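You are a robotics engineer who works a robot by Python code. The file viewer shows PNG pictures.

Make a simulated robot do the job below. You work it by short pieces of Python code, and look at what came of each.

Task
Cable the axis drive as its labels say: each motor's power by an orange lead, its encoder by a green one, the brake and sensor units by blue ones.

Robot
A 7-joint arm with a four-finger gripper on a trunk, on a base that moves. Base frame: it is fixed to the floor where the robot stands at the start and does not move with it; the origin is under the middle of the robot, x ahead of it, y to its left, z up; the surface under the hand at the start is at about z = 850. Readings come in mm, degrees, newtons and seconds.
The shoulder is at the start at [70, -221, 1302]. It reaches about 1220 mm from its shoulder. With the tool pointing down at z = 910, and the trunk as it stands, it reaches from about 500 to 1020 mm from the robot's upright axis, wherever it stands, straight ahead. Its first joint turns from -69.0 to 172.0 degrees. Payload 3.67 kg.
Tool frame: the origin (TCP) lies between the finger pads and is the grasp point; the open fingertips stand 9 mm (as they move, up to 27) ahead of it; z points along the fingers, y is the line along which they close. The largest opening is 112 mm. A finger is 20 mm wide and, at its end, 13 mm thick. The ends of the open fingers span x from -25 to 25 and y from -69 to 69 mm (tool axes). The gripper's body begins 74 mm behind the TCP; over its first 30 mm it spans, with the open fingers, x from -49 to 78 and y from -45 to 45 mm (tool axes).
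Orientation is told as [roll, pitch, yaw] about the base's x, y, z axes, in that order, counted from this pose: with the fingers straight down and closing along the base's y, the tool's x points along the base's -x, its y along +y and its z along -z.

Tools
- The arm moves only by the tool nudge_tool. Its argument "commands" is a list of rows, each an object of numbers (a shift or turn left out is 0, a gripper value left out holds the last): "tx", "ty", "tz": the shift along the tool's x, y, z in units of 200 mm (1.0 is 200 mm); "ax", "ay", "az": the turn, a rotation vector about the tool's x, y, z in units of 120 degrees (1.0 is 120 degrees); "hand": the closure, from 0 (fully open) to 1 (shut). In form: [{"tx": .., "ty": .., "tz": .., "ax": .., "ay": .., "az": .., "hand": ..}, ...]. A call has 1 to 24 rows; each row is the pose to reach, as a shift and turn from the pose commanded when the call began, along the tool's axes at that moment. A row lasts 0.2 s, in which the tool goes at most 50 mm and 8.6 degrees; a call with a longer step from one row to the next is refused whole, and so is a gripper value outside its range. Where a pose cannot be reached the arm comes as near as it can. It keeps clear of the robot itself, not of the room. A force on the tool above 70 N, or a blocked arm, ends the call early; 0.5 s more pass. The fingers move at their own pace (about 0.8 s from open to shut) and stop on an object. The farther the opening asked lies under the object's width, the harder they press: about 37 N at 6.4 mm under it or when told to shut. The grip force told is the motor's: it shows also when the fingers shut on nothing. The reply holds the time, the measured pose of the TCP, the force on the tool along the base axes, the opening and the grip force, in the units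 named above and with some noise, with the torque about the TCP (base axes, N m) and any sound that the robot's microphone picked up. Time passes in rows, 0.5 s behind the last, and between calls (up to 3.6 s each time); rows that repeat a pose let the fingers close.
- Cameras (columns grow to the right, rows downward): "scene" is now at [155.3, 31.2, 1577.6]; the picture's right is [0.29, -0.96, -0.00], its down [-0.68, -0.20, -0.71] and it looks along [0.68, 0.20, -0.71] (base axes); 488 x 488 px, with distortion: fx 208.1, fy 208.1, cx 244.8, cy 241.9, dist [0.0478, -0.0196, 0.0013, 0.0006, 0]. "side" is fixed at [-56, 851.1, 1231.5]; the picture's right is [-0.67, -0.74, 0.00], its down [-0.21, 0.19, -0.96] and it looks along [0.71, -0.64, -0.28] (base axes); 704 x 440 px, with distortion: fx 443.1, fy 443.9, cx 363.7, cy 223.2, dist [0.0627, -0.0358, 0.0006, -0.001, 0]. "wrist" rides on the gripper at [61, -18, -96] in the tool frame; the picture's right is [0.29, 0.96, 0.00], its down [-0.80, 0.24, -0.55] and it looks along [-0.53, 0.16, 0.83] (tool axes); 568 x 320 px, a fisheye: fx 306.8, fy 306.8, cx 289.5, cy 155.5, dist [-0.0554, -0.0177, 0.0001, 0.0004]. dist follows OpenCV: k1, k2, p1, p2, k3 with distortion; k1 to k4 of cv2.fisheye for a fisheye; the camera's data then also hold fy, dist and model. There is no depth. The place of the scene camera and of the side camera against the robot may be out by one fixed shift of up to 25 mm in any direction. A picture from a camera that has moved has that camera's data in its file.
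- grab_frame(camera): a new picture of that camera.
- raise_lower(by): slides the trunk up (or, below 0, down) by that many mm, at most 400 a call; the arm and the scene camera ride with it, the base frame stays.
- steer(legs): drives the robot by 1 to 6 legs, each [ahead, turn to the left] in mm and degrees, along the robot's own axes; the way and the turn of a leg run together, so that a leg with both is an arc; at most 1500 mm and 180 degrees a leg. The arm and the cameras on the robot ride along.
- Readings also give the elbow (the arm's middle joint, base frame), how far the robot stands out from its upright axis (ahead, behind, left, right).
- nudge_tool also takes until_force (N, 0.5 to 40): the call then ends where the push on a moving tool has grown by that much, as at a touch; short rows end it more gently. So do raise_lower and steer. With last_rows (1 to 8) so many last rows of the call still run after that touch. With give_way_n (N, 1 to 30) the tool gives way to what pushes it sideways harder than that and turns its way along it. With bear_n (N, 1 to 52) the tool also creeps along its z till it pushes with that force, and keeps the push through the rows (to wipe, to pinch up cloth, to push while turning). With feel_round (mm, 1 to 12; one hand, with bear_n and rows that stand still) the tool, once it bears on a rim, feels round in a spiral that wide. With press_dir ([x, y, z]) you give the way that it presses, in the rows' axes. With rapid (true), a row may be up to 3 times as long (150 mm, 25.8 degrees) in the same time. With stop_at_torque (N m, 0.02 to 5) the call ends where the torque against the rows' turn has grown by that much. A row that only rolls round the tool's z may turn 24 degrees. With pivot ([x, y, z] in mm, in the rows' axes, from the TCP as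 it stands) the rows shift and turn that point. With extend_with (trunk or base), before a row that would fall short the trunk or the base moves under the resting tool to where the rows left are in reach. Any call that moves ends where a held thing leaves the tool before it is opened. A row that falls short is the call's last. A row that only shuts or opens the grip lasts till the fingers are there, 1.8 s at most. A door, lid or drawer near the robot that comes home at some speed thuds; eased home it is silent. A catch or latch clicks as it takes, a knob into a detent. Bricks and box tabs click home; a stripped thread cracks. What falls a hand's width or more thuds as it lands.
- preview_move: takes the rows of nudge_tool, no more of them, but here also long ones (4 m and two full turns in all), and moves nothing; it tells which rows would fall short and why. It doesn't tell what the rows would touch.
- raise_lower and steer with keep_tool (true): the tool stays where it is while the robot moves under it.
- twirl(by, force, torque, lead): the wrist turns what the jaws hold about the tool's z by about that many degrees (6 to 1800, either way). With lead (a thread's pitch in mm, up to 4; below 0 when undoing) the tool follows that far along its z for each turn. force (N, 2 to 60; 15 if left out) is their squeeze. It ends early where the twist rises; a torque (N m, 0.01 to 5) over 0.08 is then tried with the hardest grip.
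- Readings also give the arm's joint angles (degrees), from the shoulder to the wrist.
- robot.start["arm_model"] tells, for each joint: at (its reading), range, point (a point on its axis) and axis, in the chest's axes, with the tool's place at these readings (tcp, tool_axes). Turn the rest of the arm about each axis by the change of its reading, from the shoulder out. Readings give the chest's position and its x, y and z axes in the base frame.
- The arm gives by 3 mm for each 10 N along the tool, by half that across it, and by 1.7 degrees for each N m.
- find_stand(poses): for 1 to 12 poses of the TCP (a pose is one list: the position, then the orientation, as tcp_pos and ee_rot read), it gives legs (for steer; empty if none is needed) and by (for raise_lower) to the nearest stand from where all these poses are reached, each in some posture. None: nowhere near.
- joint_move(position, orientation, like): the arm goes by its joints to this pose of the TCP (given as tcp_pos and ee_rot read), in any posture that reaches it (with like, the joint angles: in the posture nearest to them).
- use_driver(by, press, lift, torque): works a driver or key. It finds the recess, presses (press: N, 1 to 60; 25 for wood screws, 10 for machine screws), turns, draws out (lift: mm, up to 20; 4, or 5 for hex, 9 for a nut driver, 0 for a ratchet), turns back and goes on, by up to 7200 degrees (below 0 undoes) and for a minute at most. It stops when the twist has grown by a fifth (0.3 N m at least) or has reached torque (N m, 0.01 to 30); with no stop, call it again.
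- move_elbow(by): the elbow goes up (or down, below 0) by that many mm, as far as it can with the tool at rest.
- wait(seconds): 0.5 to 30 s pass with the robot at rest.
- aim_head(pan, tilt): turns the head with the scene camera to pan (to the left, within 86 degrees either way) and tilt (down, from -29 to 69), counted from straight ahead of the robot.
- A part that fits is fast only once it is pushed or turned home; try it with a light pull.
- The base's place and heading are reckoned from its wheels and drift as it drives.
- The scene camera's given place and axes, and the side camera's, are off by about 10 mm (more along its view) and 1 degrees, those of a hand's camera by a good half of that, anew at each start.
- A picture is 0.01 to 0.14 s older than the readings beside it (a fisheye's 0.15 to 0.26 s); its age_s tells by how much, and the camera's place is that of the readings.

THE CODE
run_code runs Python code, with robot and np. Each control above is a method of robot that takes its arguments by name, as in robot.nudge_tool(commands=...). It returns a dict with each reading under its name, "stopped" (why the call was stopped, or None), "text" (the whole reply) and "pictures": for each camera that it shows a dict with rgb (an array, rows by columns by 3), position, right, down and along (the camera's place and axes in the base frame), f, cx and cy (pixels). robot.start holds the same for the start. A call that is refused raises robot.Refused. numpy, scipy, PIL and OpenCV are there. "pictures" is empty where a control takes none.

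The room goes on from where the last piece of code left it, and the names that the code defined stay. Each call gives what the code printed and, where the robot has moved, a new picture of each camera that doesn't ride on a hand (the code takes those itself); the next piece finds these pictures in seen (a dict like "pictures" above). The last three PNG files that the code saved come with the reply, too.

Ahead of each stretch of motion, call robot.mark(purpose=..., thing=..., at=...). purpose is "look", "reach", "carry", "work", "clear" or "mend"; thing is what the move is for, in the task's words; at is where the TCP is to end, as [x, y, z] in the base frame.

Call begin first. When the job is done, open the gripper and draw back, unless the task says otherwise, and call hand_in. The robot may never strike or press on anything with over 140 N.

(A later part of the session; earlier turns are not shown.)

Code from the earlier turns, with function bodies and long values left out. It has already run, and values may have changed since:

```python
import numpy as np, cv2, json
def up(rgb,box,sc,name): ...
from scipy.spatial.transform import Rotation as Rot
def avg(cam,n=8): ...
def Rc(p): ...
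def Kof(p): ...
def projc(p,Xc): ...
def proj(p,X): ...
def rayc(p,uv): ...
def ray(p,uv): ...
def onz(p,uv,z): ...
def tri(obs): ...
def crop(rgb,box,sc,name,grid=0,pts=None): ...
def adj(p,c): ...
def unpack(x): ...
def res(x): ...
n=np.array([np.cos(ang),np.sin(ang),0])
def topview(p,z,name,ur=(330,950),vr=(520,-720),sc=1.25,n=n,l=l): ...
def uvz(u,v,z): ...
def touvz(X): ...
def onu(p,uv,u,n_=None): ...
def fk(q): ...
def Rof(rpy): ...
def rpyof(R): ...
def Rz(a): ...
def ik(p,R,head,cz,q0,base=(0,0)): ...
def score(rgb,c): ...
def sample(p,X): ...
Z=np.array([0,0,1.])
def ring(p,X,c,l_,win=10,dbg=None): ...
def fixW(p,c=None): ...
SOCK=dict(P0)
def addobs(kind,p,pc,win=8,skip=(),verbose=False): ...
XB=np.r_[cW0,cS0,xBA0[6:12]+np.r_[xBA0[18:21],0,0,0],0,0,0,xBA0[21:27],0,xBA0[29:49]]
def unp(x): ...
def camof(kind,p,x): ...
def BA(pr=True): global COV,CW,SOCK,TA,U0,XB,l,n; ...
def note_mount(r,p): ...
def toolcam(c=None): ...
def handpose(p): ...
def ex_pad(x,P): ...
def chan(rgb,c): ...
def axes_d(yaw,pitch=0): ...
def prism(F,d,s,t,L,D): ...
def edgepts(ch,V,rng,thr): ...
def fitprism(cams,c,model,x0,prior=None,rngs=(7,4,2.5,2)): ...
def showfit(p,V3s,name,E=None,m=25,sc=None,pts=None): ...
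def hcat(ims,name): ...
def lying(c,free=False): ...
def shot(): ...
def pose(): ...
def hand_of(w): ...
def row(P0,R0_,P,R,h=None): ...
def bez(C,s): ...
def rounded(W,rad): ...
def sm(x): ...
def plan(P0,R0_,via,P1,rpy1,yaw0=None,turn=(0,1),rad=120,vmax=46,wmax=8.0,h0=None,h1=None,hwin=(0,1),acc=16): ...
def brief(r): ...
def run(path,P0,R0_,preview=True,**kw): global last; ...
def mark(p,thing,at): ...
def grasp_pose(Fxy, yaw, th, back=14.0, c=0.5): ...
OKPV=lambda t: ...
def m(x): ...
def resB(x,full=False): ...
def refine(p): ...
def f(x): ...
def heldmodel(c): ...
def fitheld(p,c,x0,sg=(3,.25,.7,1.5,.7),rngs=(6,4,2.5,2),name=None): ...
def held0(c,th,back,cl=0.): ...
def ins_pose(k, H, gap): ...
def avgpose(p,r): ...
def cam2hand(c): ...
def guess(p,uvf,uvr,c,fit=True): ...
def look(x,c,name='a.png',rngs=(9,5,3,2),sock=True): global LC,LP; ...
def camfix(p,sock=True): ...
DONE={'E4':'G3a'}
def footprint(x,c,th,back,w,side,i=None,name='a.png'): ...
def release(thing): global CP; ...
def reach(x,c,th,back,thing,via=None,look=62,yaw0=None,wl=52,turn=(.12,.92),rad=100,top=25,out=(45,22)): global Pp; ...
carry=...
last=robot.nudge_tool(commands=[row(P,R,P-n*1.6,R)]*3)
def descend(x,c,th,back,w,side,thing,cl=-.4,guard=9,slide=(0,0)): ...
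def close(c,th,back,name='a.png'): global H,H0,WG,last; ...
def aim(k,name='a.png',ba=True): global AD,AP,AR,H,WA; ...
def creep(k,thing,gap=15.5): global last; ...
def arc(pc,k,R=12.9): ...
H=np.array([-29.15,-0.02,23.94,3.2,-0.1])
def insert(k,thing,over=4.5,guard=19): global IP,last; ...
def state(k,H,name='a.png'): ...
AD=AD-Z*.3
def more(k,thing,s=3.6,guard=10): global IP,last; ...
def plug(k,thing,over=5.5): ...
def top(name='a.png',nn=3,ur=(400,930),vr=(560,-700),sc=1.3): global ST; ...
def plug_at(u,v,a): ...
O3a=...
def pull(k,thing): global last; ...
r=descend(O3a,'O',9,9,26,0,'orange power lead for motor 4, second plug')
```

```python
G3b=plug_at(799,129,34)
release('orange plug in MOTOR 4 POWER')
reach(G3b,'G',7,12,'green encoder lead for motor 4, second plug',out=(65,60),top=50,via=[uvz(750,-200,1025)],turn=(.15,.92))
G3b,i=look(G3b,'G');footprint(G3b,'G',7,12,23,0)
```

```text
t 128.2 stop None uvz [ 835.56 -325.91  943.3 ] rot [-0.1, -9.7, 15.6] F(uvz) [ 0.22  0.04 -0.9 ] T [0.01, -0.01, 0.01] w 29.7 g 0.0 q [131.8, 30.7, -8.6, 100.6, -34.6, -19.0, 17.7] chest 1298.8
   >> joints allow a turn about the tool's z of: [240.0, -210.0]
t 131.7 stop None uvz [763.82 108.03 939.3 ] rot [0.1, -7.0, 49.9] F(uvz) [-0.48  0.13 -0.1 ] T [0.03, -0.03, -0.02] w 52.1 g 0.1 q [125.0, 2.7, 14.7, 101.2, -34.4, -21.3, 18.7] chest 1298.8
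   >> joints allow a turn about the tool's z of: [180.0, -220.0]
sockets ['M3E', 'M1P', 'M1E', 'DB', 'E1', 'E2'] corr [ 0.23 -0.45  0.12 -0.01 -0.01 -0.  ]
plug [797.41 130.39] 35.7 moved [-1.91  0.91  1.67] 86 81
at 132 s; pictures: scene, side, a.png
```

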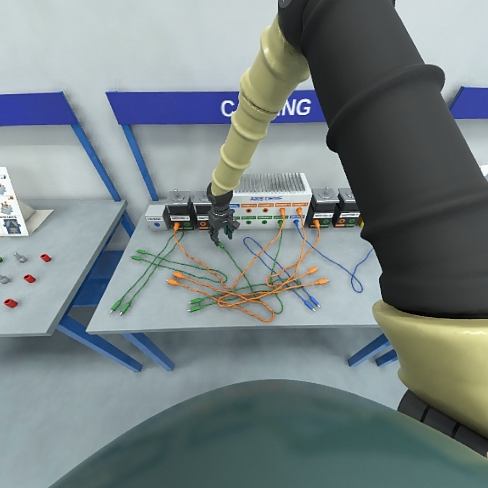

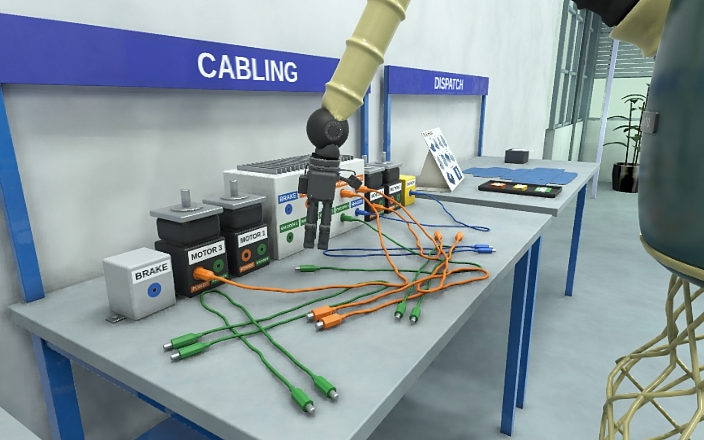

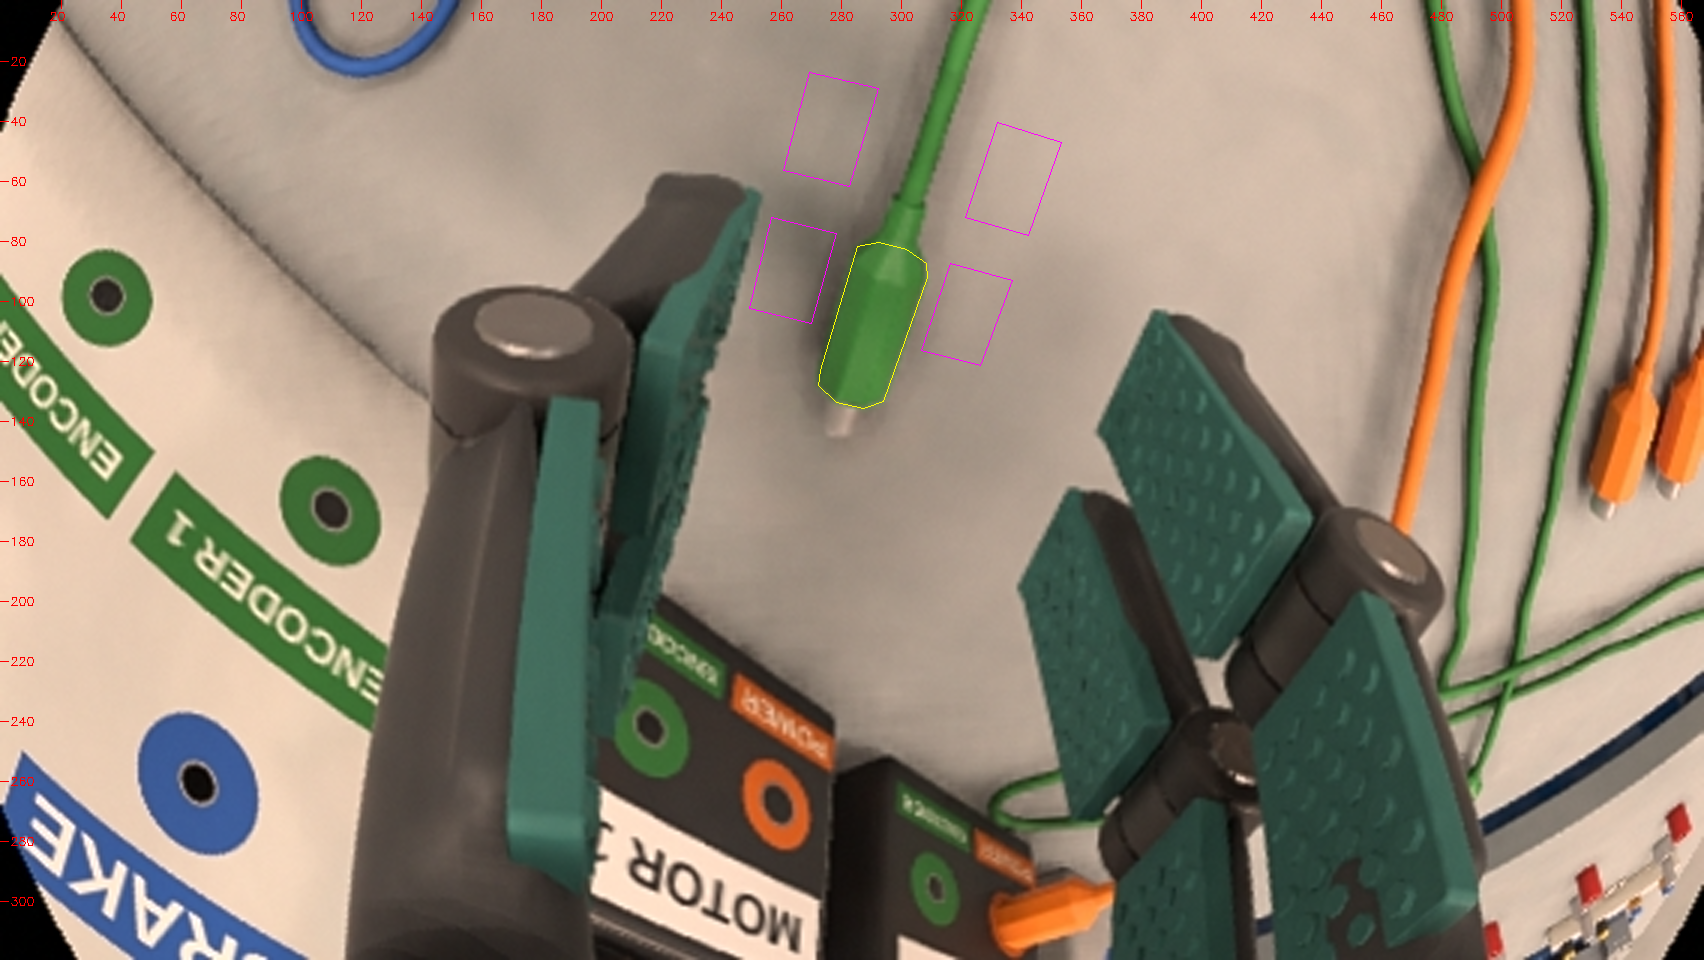

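```python
r=descend(G3b,'G',7,12,23,0,'green encoder lead for motor 4, second plug',cl=-.7)
if not r['stopped'] and close('G',7,12,'b.png'):
    carry('M4E','green encoder lead to MOTOR 4 ENCODER',lift=(-15,-25,120),via=[uvz(720,-120,1020),uvz(735,-372,1000)],app=(35,10),turn=(.1,.7),rad=90,vmax=36)
    aim('M4E')
```

```text
t 134.8 stop None uvz [764.12 106.49 880.8 ] rot [-0.1, -7.1, 51.1] F(uvz) [-0.62 -0.35  0.2 ] T [-0.01, 0.02, 0.02] w 23.1 g 0.1 q [119.6, 0.8, 12.9, 99.0, -35.0, -17.4, 18.4] chest 1298.8
   >> joints allow a turn about the tool's z of: [200.0, -220.0]
z err 1.2575018598990937
t 135.3 stop None uvz [764.41 106.41 880.4 ] rot [-0.1, -7.1, 51.1] F(uvz) [-0.19 -0.67 -0.2 ] T [0.01, 0.0, 0.01] w 15.4 g 37.1 q [119.6, 0.8, 12.9, 98.9, -35.0, -17.4, 18.4] chest 1298.8
   >> mean force: [-0.25, -0.12, 0.36]
   >> joints allow a turn about the tool's z of: [200.0, -220.0]
held [-37.91  -0.13  28.1    7.25  -0.09] expected [-37.02   0.    27.96   7.     0.  ] 26 26
t 140.1 stop None uvz [ 819.3  -370.79  920.3 ] rot [-0.3, -7.2, 15.8] F(uvz) [ 0.19 -0.05 -0.1 ] T [-0.02, 0.01, -0.01] w 14.9 g 37.3 q [131.1, 35.7, -9.3, 99.2, -37.3, -21.4, 15.2] chest 1298.7
   >> joints allow a turn about the tool's z of: [240.0, -210.0]
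sockets ['M2P', 'M2E'] corr [-0.16  0.05 -0.38  0.01  0.02  0.  ]
held [-37.69   0.1   27.82   7.03  -0.02] change [ 0.23  0.23 -0.28 -0.23  0.07] 16 16 arc (array([ 0.66, -0.03]), 46, 46)
to go (u,v,z) [23.64 -0.54 -2.06] rot [-0.26 -7.22 15.84] want [ 0.   -7.03 15.59]
at 140 s; pictures: scene, side, b.png, a.png
```

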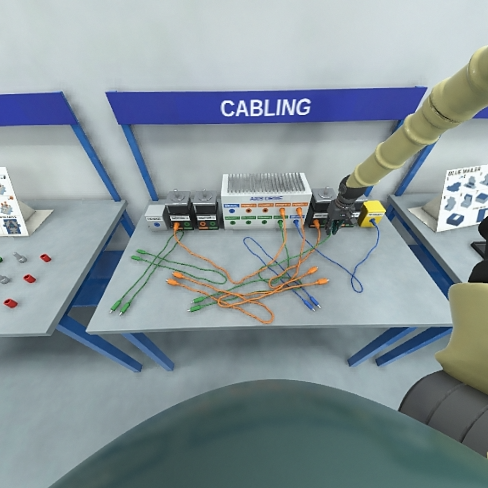

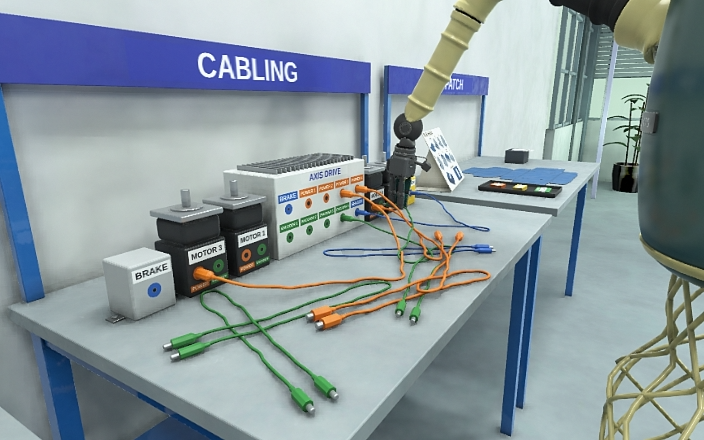

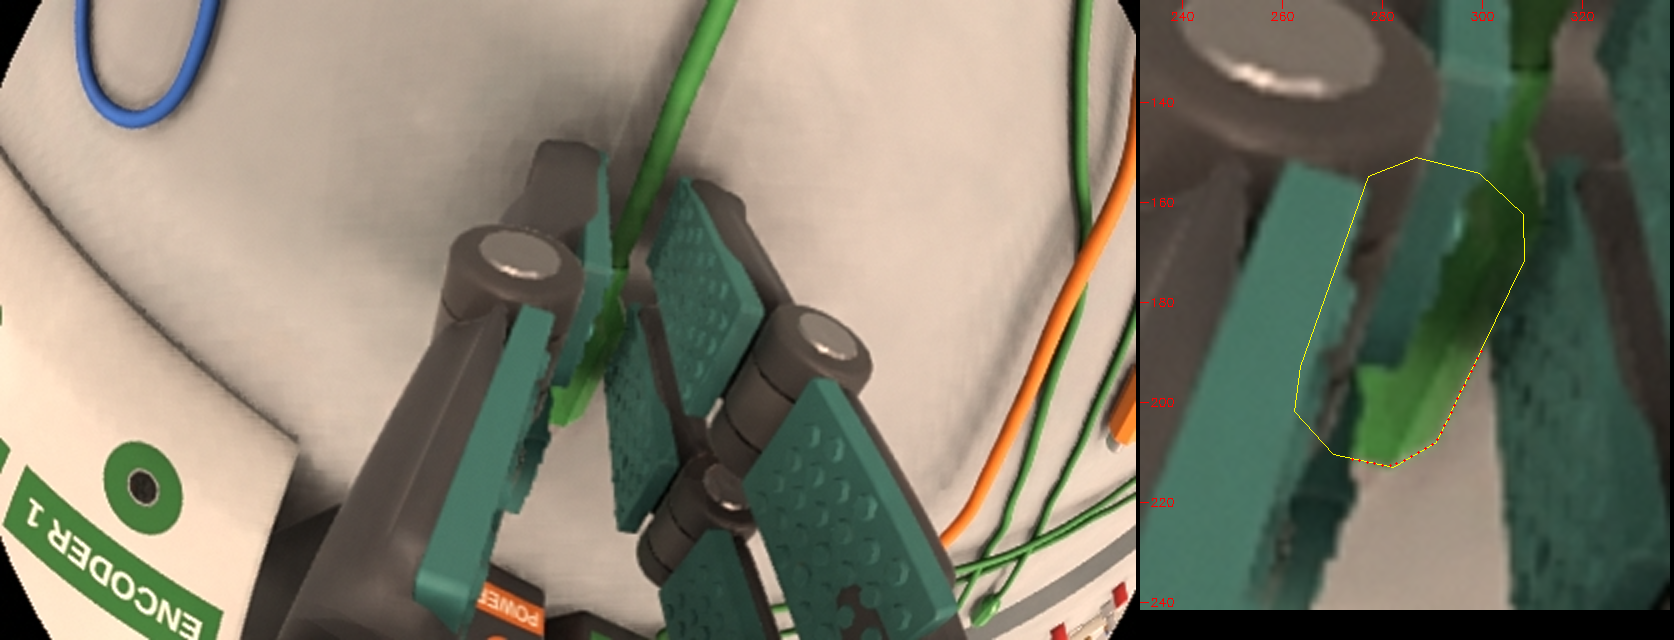

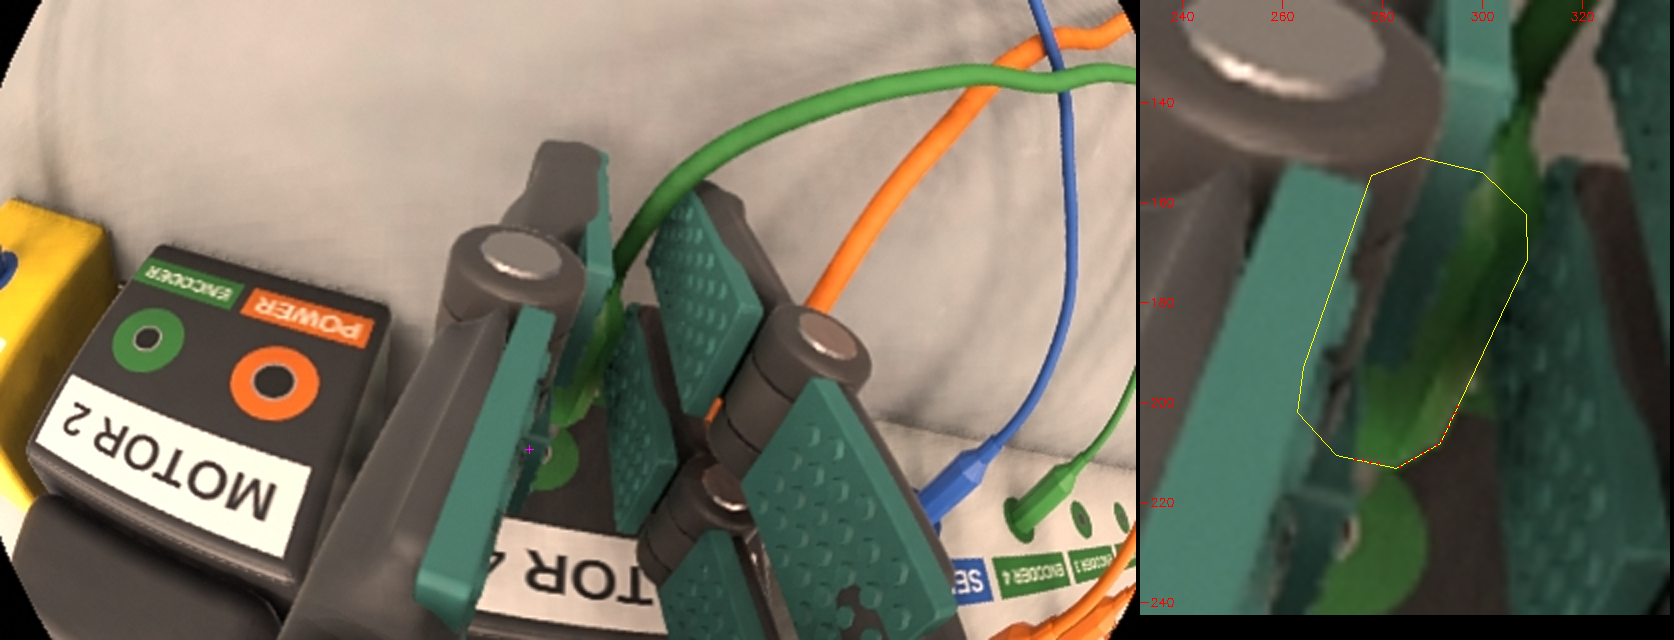

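```python
if plug('M4E','green plug into MOTOR 4 ENCODER'): DONE['M4E']='G3b'
top('b.png')
```

```text
t 143.1 stop None uvz [ 841.44 -371.91  918.7 ] rot [-0.4, -6.5, 16.0] F(uvz) [-15.69   2.19  -0.4 ] T [-0.04, 0.23, 0.03] w 14.9 g 36.4 q [129.0, 36.6, -6.8, 94.9, -36.3, -25.0, 13.5] chest 1298.9
   >> joints allow a turn about the tool's z of: [240.0, -210.0]
   >> heard: snap
sockets ['M2P', 'M2E'] corr [ 0.58  0.55  0.37  0.01 -0.03  0.02]
held [-37.55   0.07  27.87   7.45  -0.21] 19 19 front-socket [-0.97  0.71  0.93] rot [-0.31 -6.53 15.98] chest [-0.3, -0.7, 1298.9]
t 144.0 stop None uvz [ 841.32 -370.84  918.2 ] rot [-0.3, -7.1, 15.8] F(uvz) [ 4.6   0.48 -3.1 ] T [0.04, 0.01, -0.02] w 14.9 g 37.1 q [129.5, 36.2, -7.5, 95.8, -36.4, -23.4, 13.9] chest 1299.9
   >> mean force: [4.71, 1.58, -2.47]
   >> joints allow a turn about the tool's z of: [240.0, -210.0]
mean force uvz [ 4.96  0.26 -2.47]
sockets ['E3', 'M2P', 'M2E'] corr [ 0.29  0.51 -0.   -0.02 -0.02  0.03]
held [-37.68   0.06  27.87   7.59  -0.14] 16 16 front-socket [-0.67  0.53  0.74] rot [-0.25 -7.17 15.86] chest [1.9, -1.5, 1299.9]
HOME
at 144 s; pictures: scene, side, a.png, b.png
```

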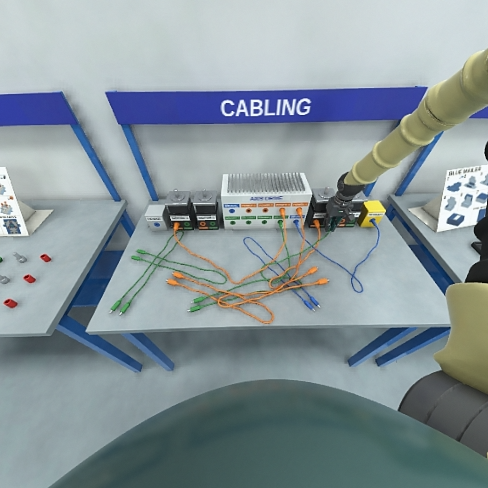

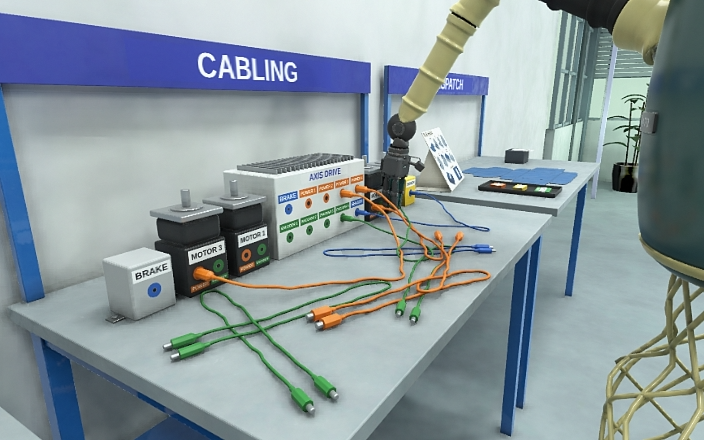

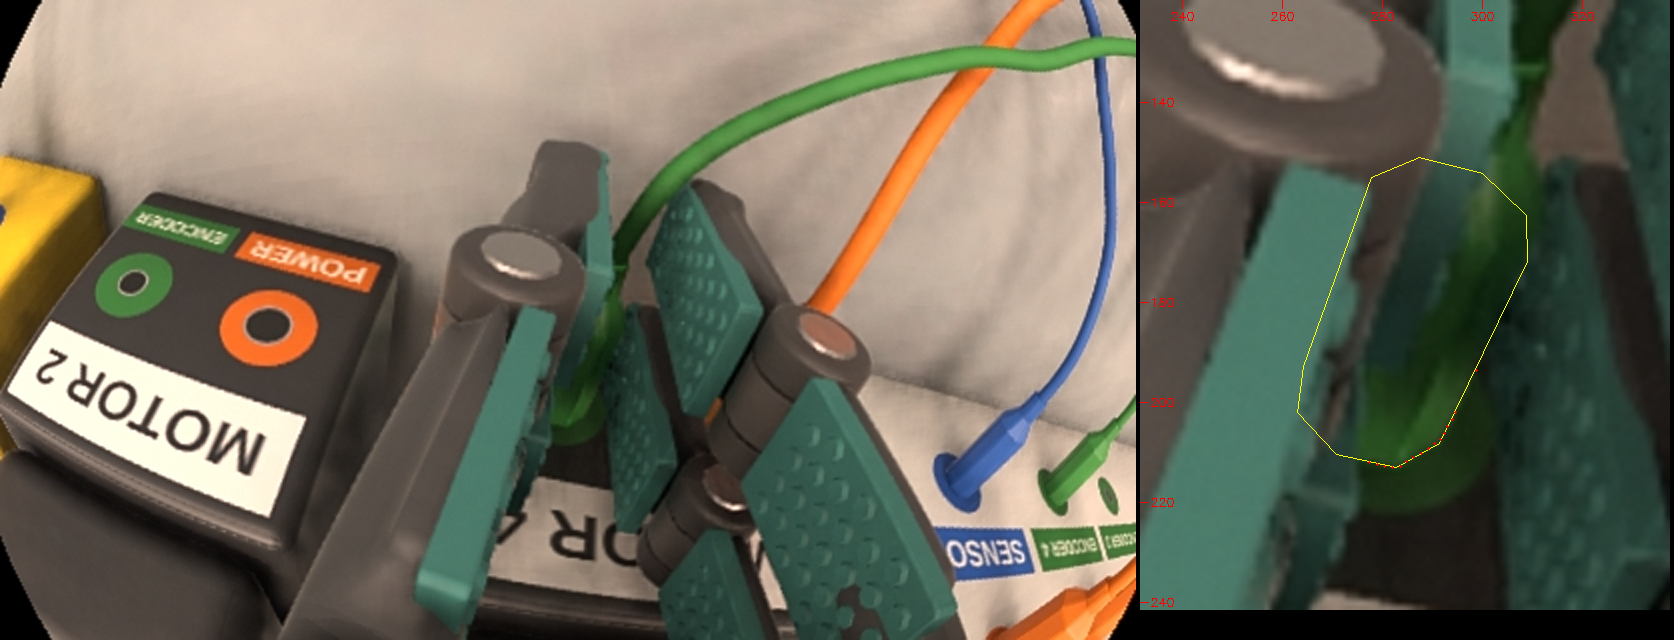

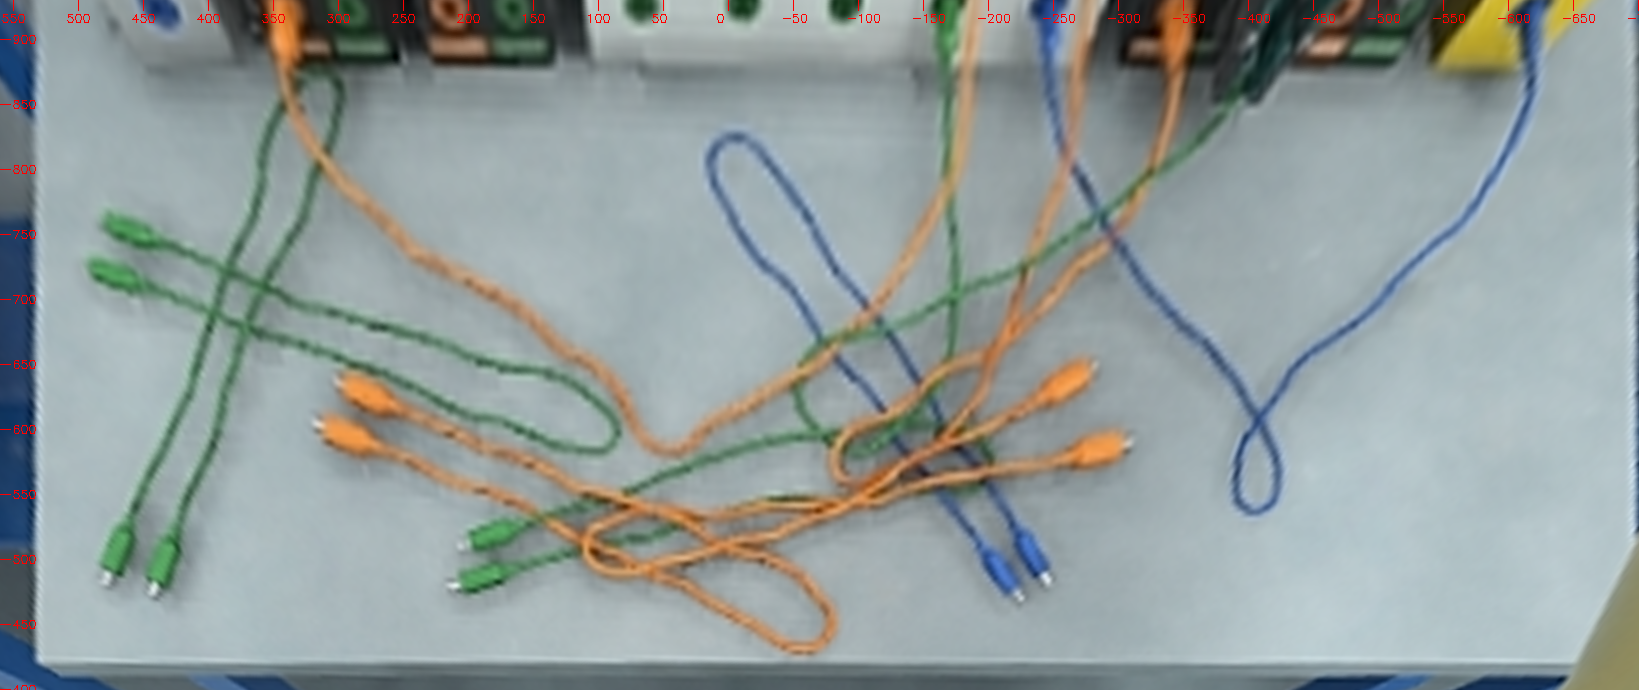

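```python
_plan=plan
def plan(*a,**k):
    v=k.pop('vmax',46);w=k.pop('wmax',8.0);f=1.
    while True:
        p=_plan(*a,vmax=v*f,wmax=w*f,**k)
        if len(p)<=24: 
            if f>1: print('sped up',round(f,2))
            return p
        f*=1.03
def run(path,P0,R0_,preview=True,**kw):
    global last
    rows=[row(P0,R0_,*a) for a in path];Ps=[P0]+[a[0] for a in path];Rs=[R0_]+[a[1] for a in path]
    st=max(np.linalg.norm(np.diff(Ps,axis=0),axis=1));an=max(np.degrees(Rot.from_matrix(a.T@b).magnitude()) for a,b in zip(Rs[:-1],Rs[1:]))
    if st>49.5 or an>8.5: kw['rapid']=True;print('rapid',round(st),round(an,1))
    if preview:
        pv=robot.preview_move(commands=rows)['text']
        if not OKPV(pv): print('PREVIEW:',pv);raise RuntimeError('preview')
    last=robot.nudge_tool(commands=rows,**kw);brief(last);return last
Dc=adj(avg('side',3),XB[12:18])
G1b=guess(Dc,(330,391),(317,380),'G');G1a=guess(Dc,(307,405),(294,392),'G')
G1b=plug_at(482,439,168)
release('green plug in MOTOR 4 ENCODER')
reach(G1b,'G',7,12,'green encoder lead for motor 3, first plug',out=(70,70),top=45,via=[uvz(660,-100,1060),uvz(560,250,1040)],turn=(.08,.97),yaw0=16,rad=150)
G1b,i=look(G1b,'G');footprint(G1b,'G',7,12,23,0)
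```

```text
guess [481.39 439.99] 160.32651092021084 31 31
guess [490.3  475.59] 158.89816391815845 31 31
t 147.2 stop None uvz [ 832.89 -372.02  945.8 ] rot [-0.4, -7.1, 15.8] F(uvz) [ 0.37 -0.52 -0.4 ] T [0.05, -0.02, 0.03] w 25.7 g 0.0 q [133.1, 35.8, -9.2, 98.0, -36.1, -24.5, 13.8] chest 1298.5
   >> joints allow a turn about the tool's z of: [240.0, -210.0]
sped up 1.16
rapid 53 9.3
t 152.9 stop None uvz [522.49 430.51 944.  ] rot [-0.2, -7.0, -176.5] F(uvz) [0.59 0.25 0.4 ] T [-0.02, -0.02, -0.05] w 51.8 g 0.0 q [108.8, -7.4, 53.0, 89.9, -58.0, -50.5, -74.5] chest 1300.1
   >> joints allow a turn about the tool's z of: [130.0, -100.0]
plug [484.05 440.46] 160.4 moved [ 1.58  1.96 -7.56] 84 80
at 153 s; pictures: scene, side, a.png
```

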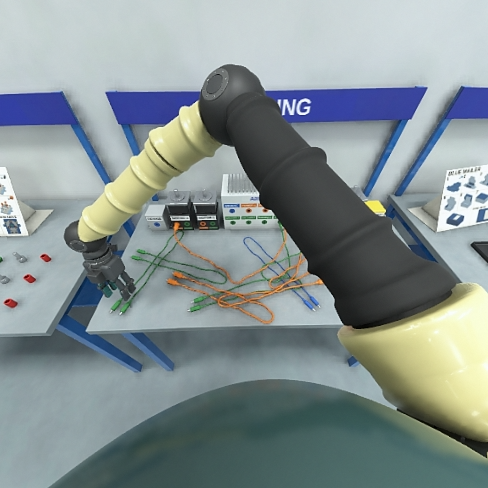

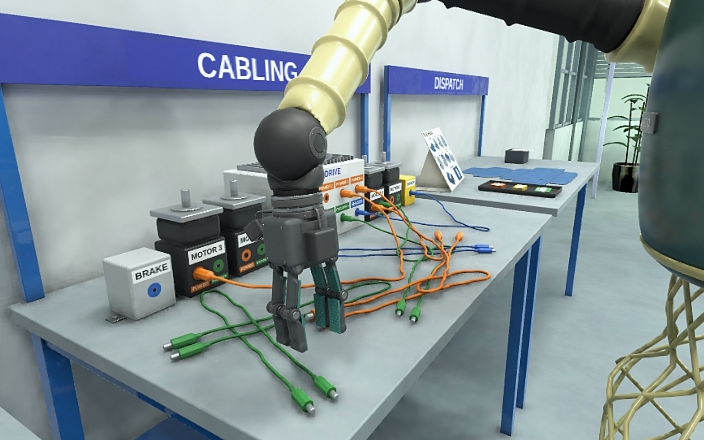

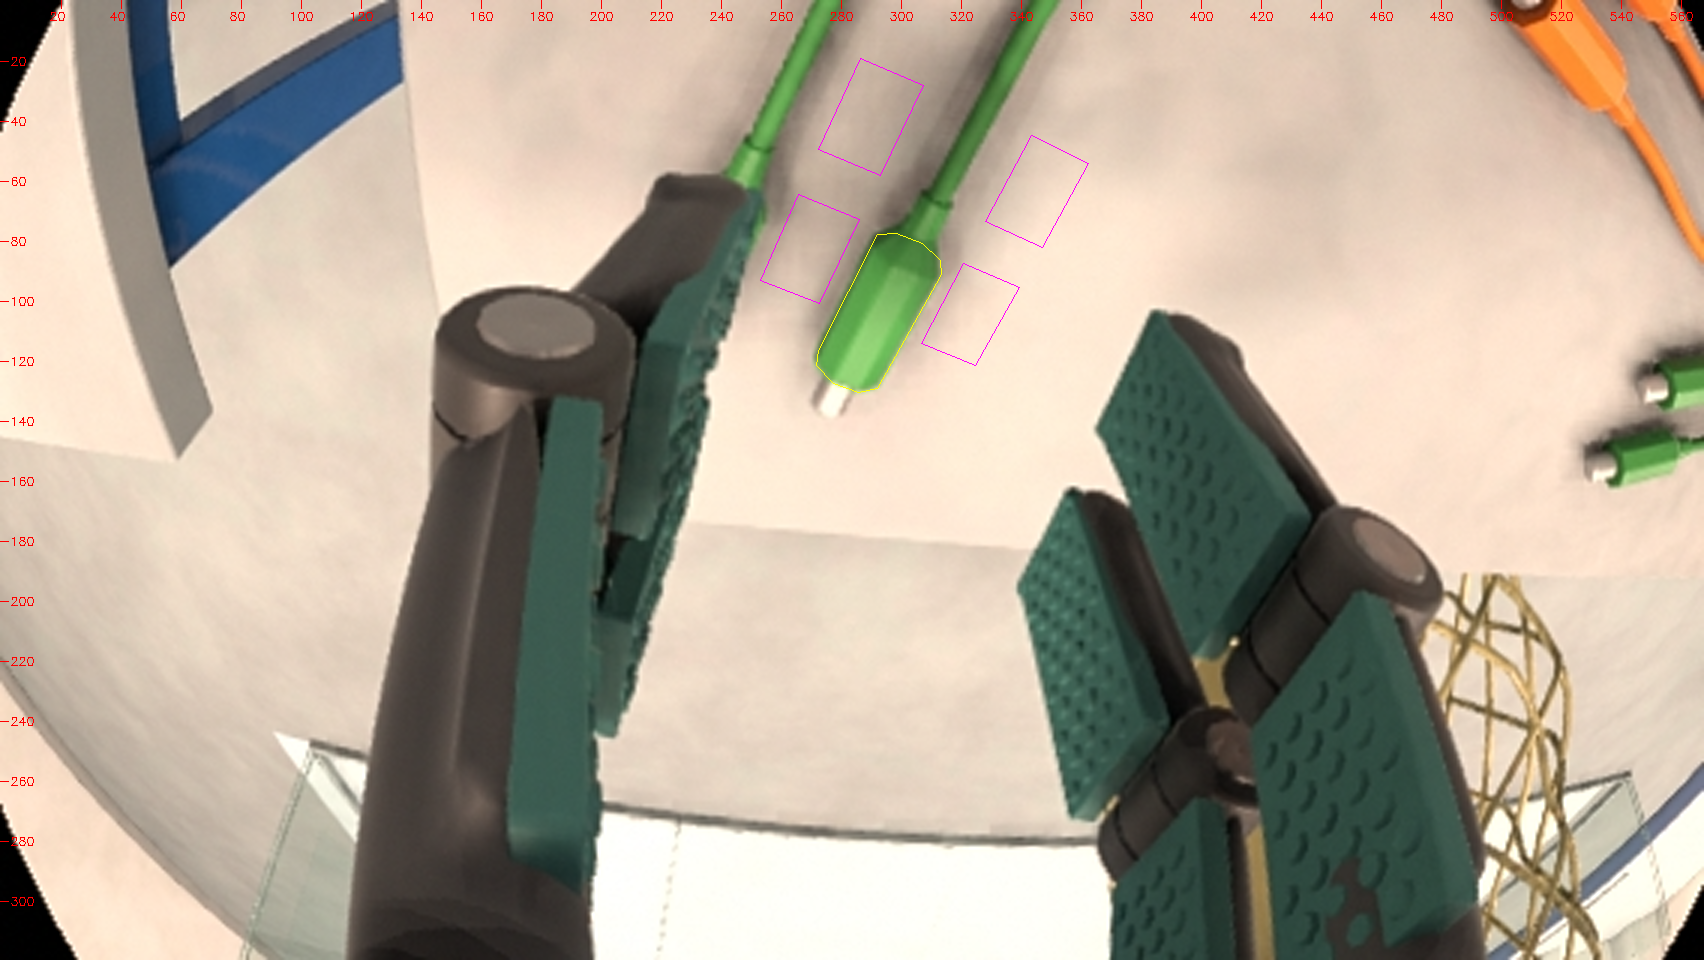

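```python
r=descend(G1b,'G',7,12,23,.7,'green encoder lead for motor 3, first plug',cl=-.7)
if not r['stopped'] and close('G',7,12,'b.png'):
    carry('E3','green encoder lead to ENCODER 3',lift=(25,-25,200),via=[uvz(640,150,1140),uvz(720,-75,1030)],app=(40,12),turn=(.08,.85),rad=130,vmax=40,yaw0=176)
    aim('E3')
```

```text
t 156.1 stop None uvz [521.51 426.21 879.7 ] rot [-0.2, -6.6, 176.1] F(uvz) [-0.26 -1.69  3.6 ] T [-0.08, -0.09, -0.01] w 22.9 g 0.1 q [105.3, -9.8, 48.3, 88.5, -59.9, -44.9, -66.5] chest 1299.7
   >> joints allow a turn about the tool's z of: [260.0, -110.0]
z err 0.15750185989918464
t 156.8 stop None uvz [521.36 426.05 879.3 ] rot [0.0, -6.8, 176.0] F(uvz) [0.81 0.29 2.9 ] T [-0.01, 0.02, 0.01] w 15.3 g 37.4 q [104.9, -9.6, 48.6, 88.3, -60.2, -45.4, -66.4] chest 1300.0
   >> mean force: [0.06, -0.48, 3.1]
   >> joints allow a turn about the tool's z of: [260.0, -110.0]
held [-38.5   -0.    27.88   7.31  -0.12] expected [-37.02   0.    27.96   7.     0.  ] 25 25
sped up 1.3
rapid 51 10.2
t 162.0 stop None uvz [817.49 -83.9  922.4 ] rot [0.0, -7.2, 15.7] F(uvz) [-0.09 -0.7   0.2 ] T [0.03, 0.07, -0.05] w 15.1 g 36.9 q [125.2, 10.6, 1.2, 101.6, -26.8, -17.7, 32.5] chest 1299.5
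   >> joints allow a turn about the tool's z of: [220.0, -240.0]
sockets ['M3E', 'M1P', 'M1E'] corr [ 0.26 -0.05 -0.01  0.01 -0.   -0.03]
held [-37.95   0.2   27.7    7.01  -0.02] change [ 0.55  0.2  -0.18 -0.3   0.1 ] 18 18 arc (array([-0.38,  0.76]), 44, 44)
to go (u,v,z) [24.81  0.76 -1.45] rot [ 0.05 -7.26 15.6 ] want [ 0.   -7.01 15.6 ]
at 162 s; pictures: scene, side, b.png, a.png
```

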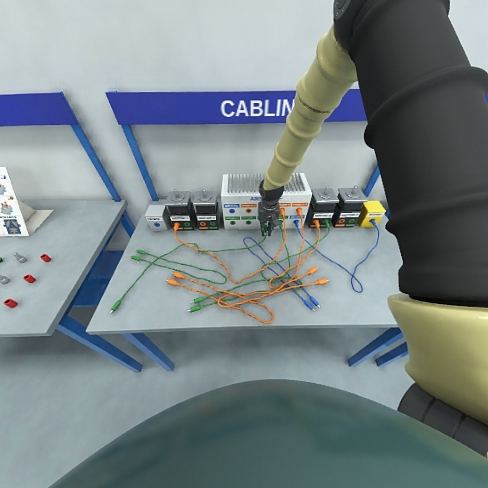

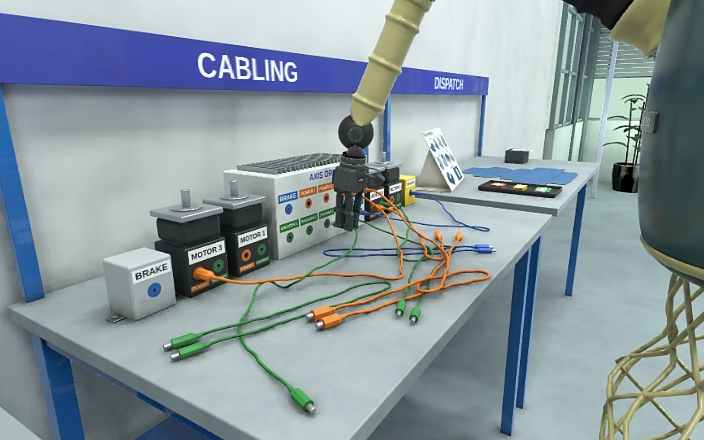

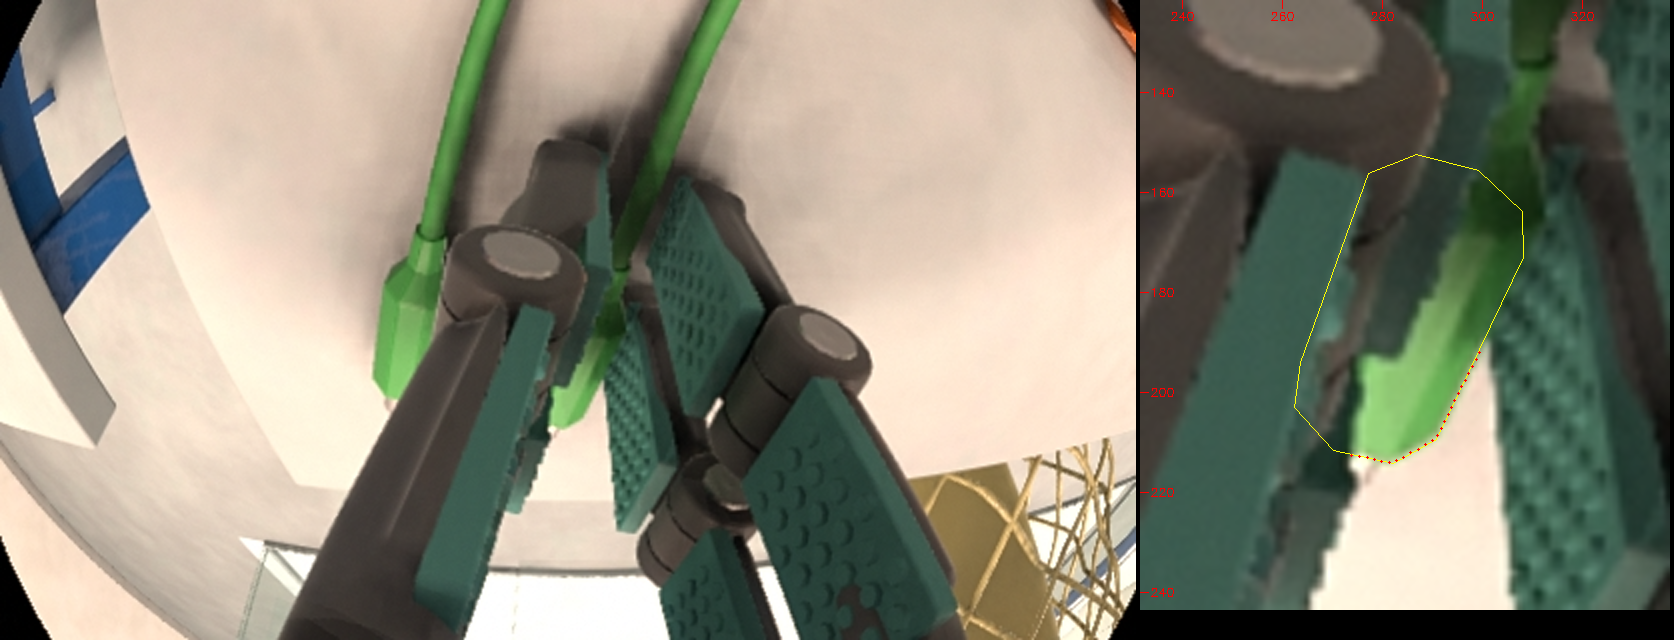

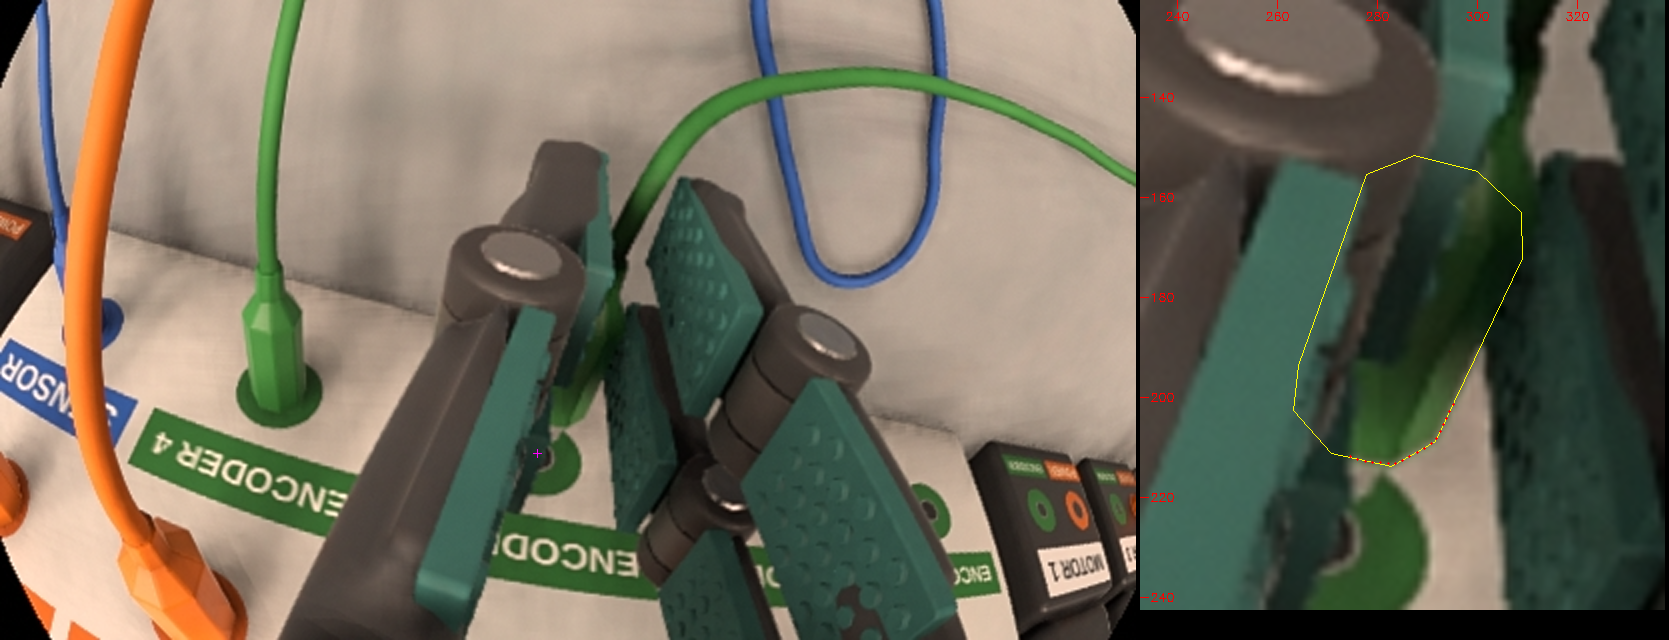

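```python
AD=AD-Z*.2
if plug('E3','green plug into ENCODER 3'): DONE['E3']='G1b'
top('b.png')
```

```text
t 165.8 stop stopped in row 14: the force on the tool changed by as much as was asked; the commanded pose now lies on the row's line, as far along as the tool got uvz [842.11 -84.29 920.3 ] rot [-0.1, -6.9, 15.3] F(uvz) [-3.72 -1.04  2.  ] T [-0.09, 0.04, -0.06] w 15.1 g 37.3 q [123.6, 11.3, 2.1, 97.4, -26.1, -20.9, 31.3] chest 1299.5
   >> joints allow a turn about the tool's z of: [210.0, -230.0]
   >> heard: snap
   >> stopped in row 14: the force on the tool changed by as much as was asked; the commanded pose now lies on the row's line, as far along as the tool got
sockets ['M1P', 'M1E', 'E1'] corr [-0.49  0.22  0.21  0.02  0.01  0.03]
held [-38.3    0.15  27.8    6.97  -0.01] 14 14 front-socket [-0.34 -0.58  0.28] rot [-0.07 -6.87 15.27] chest [0.5, 0.3, 1299.5]
t 166.6 stop None uvz [841.74 -84.5  919.8 ] rot [-0.1, -7.6, 15.5] F(uvz) [ 4.16 -2.2   1.2 ] T [-0.04, -0.08, -0.13] w 15.1 g 37.2 q [123.8, 10.9, 1.7, 98.0, -26.3, -19.8, 31.5] chest 1300.2
   >> mean force: [4.82, -1.18, 0.6]
   >> joints allow a turn about the tool's z of: [210.0, -230.0]
mean force uvz [ 4.33 -2.43  0.6 ]
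sockets ['M1P', 'M1E', 'E1'] corr [-0.16  0.19  0.35  0.03  0.    0.01]
held [-38.29   0.15  27.78   7.06   0.03] 13 13 front-socket [-0.47 -0.33  0.26] rot [-0.11 -7.6  15.49] chest [1.0, -1.3, 1300.2]
HOME
at 167 s; pictures: scene, side, a.png, b.png
```

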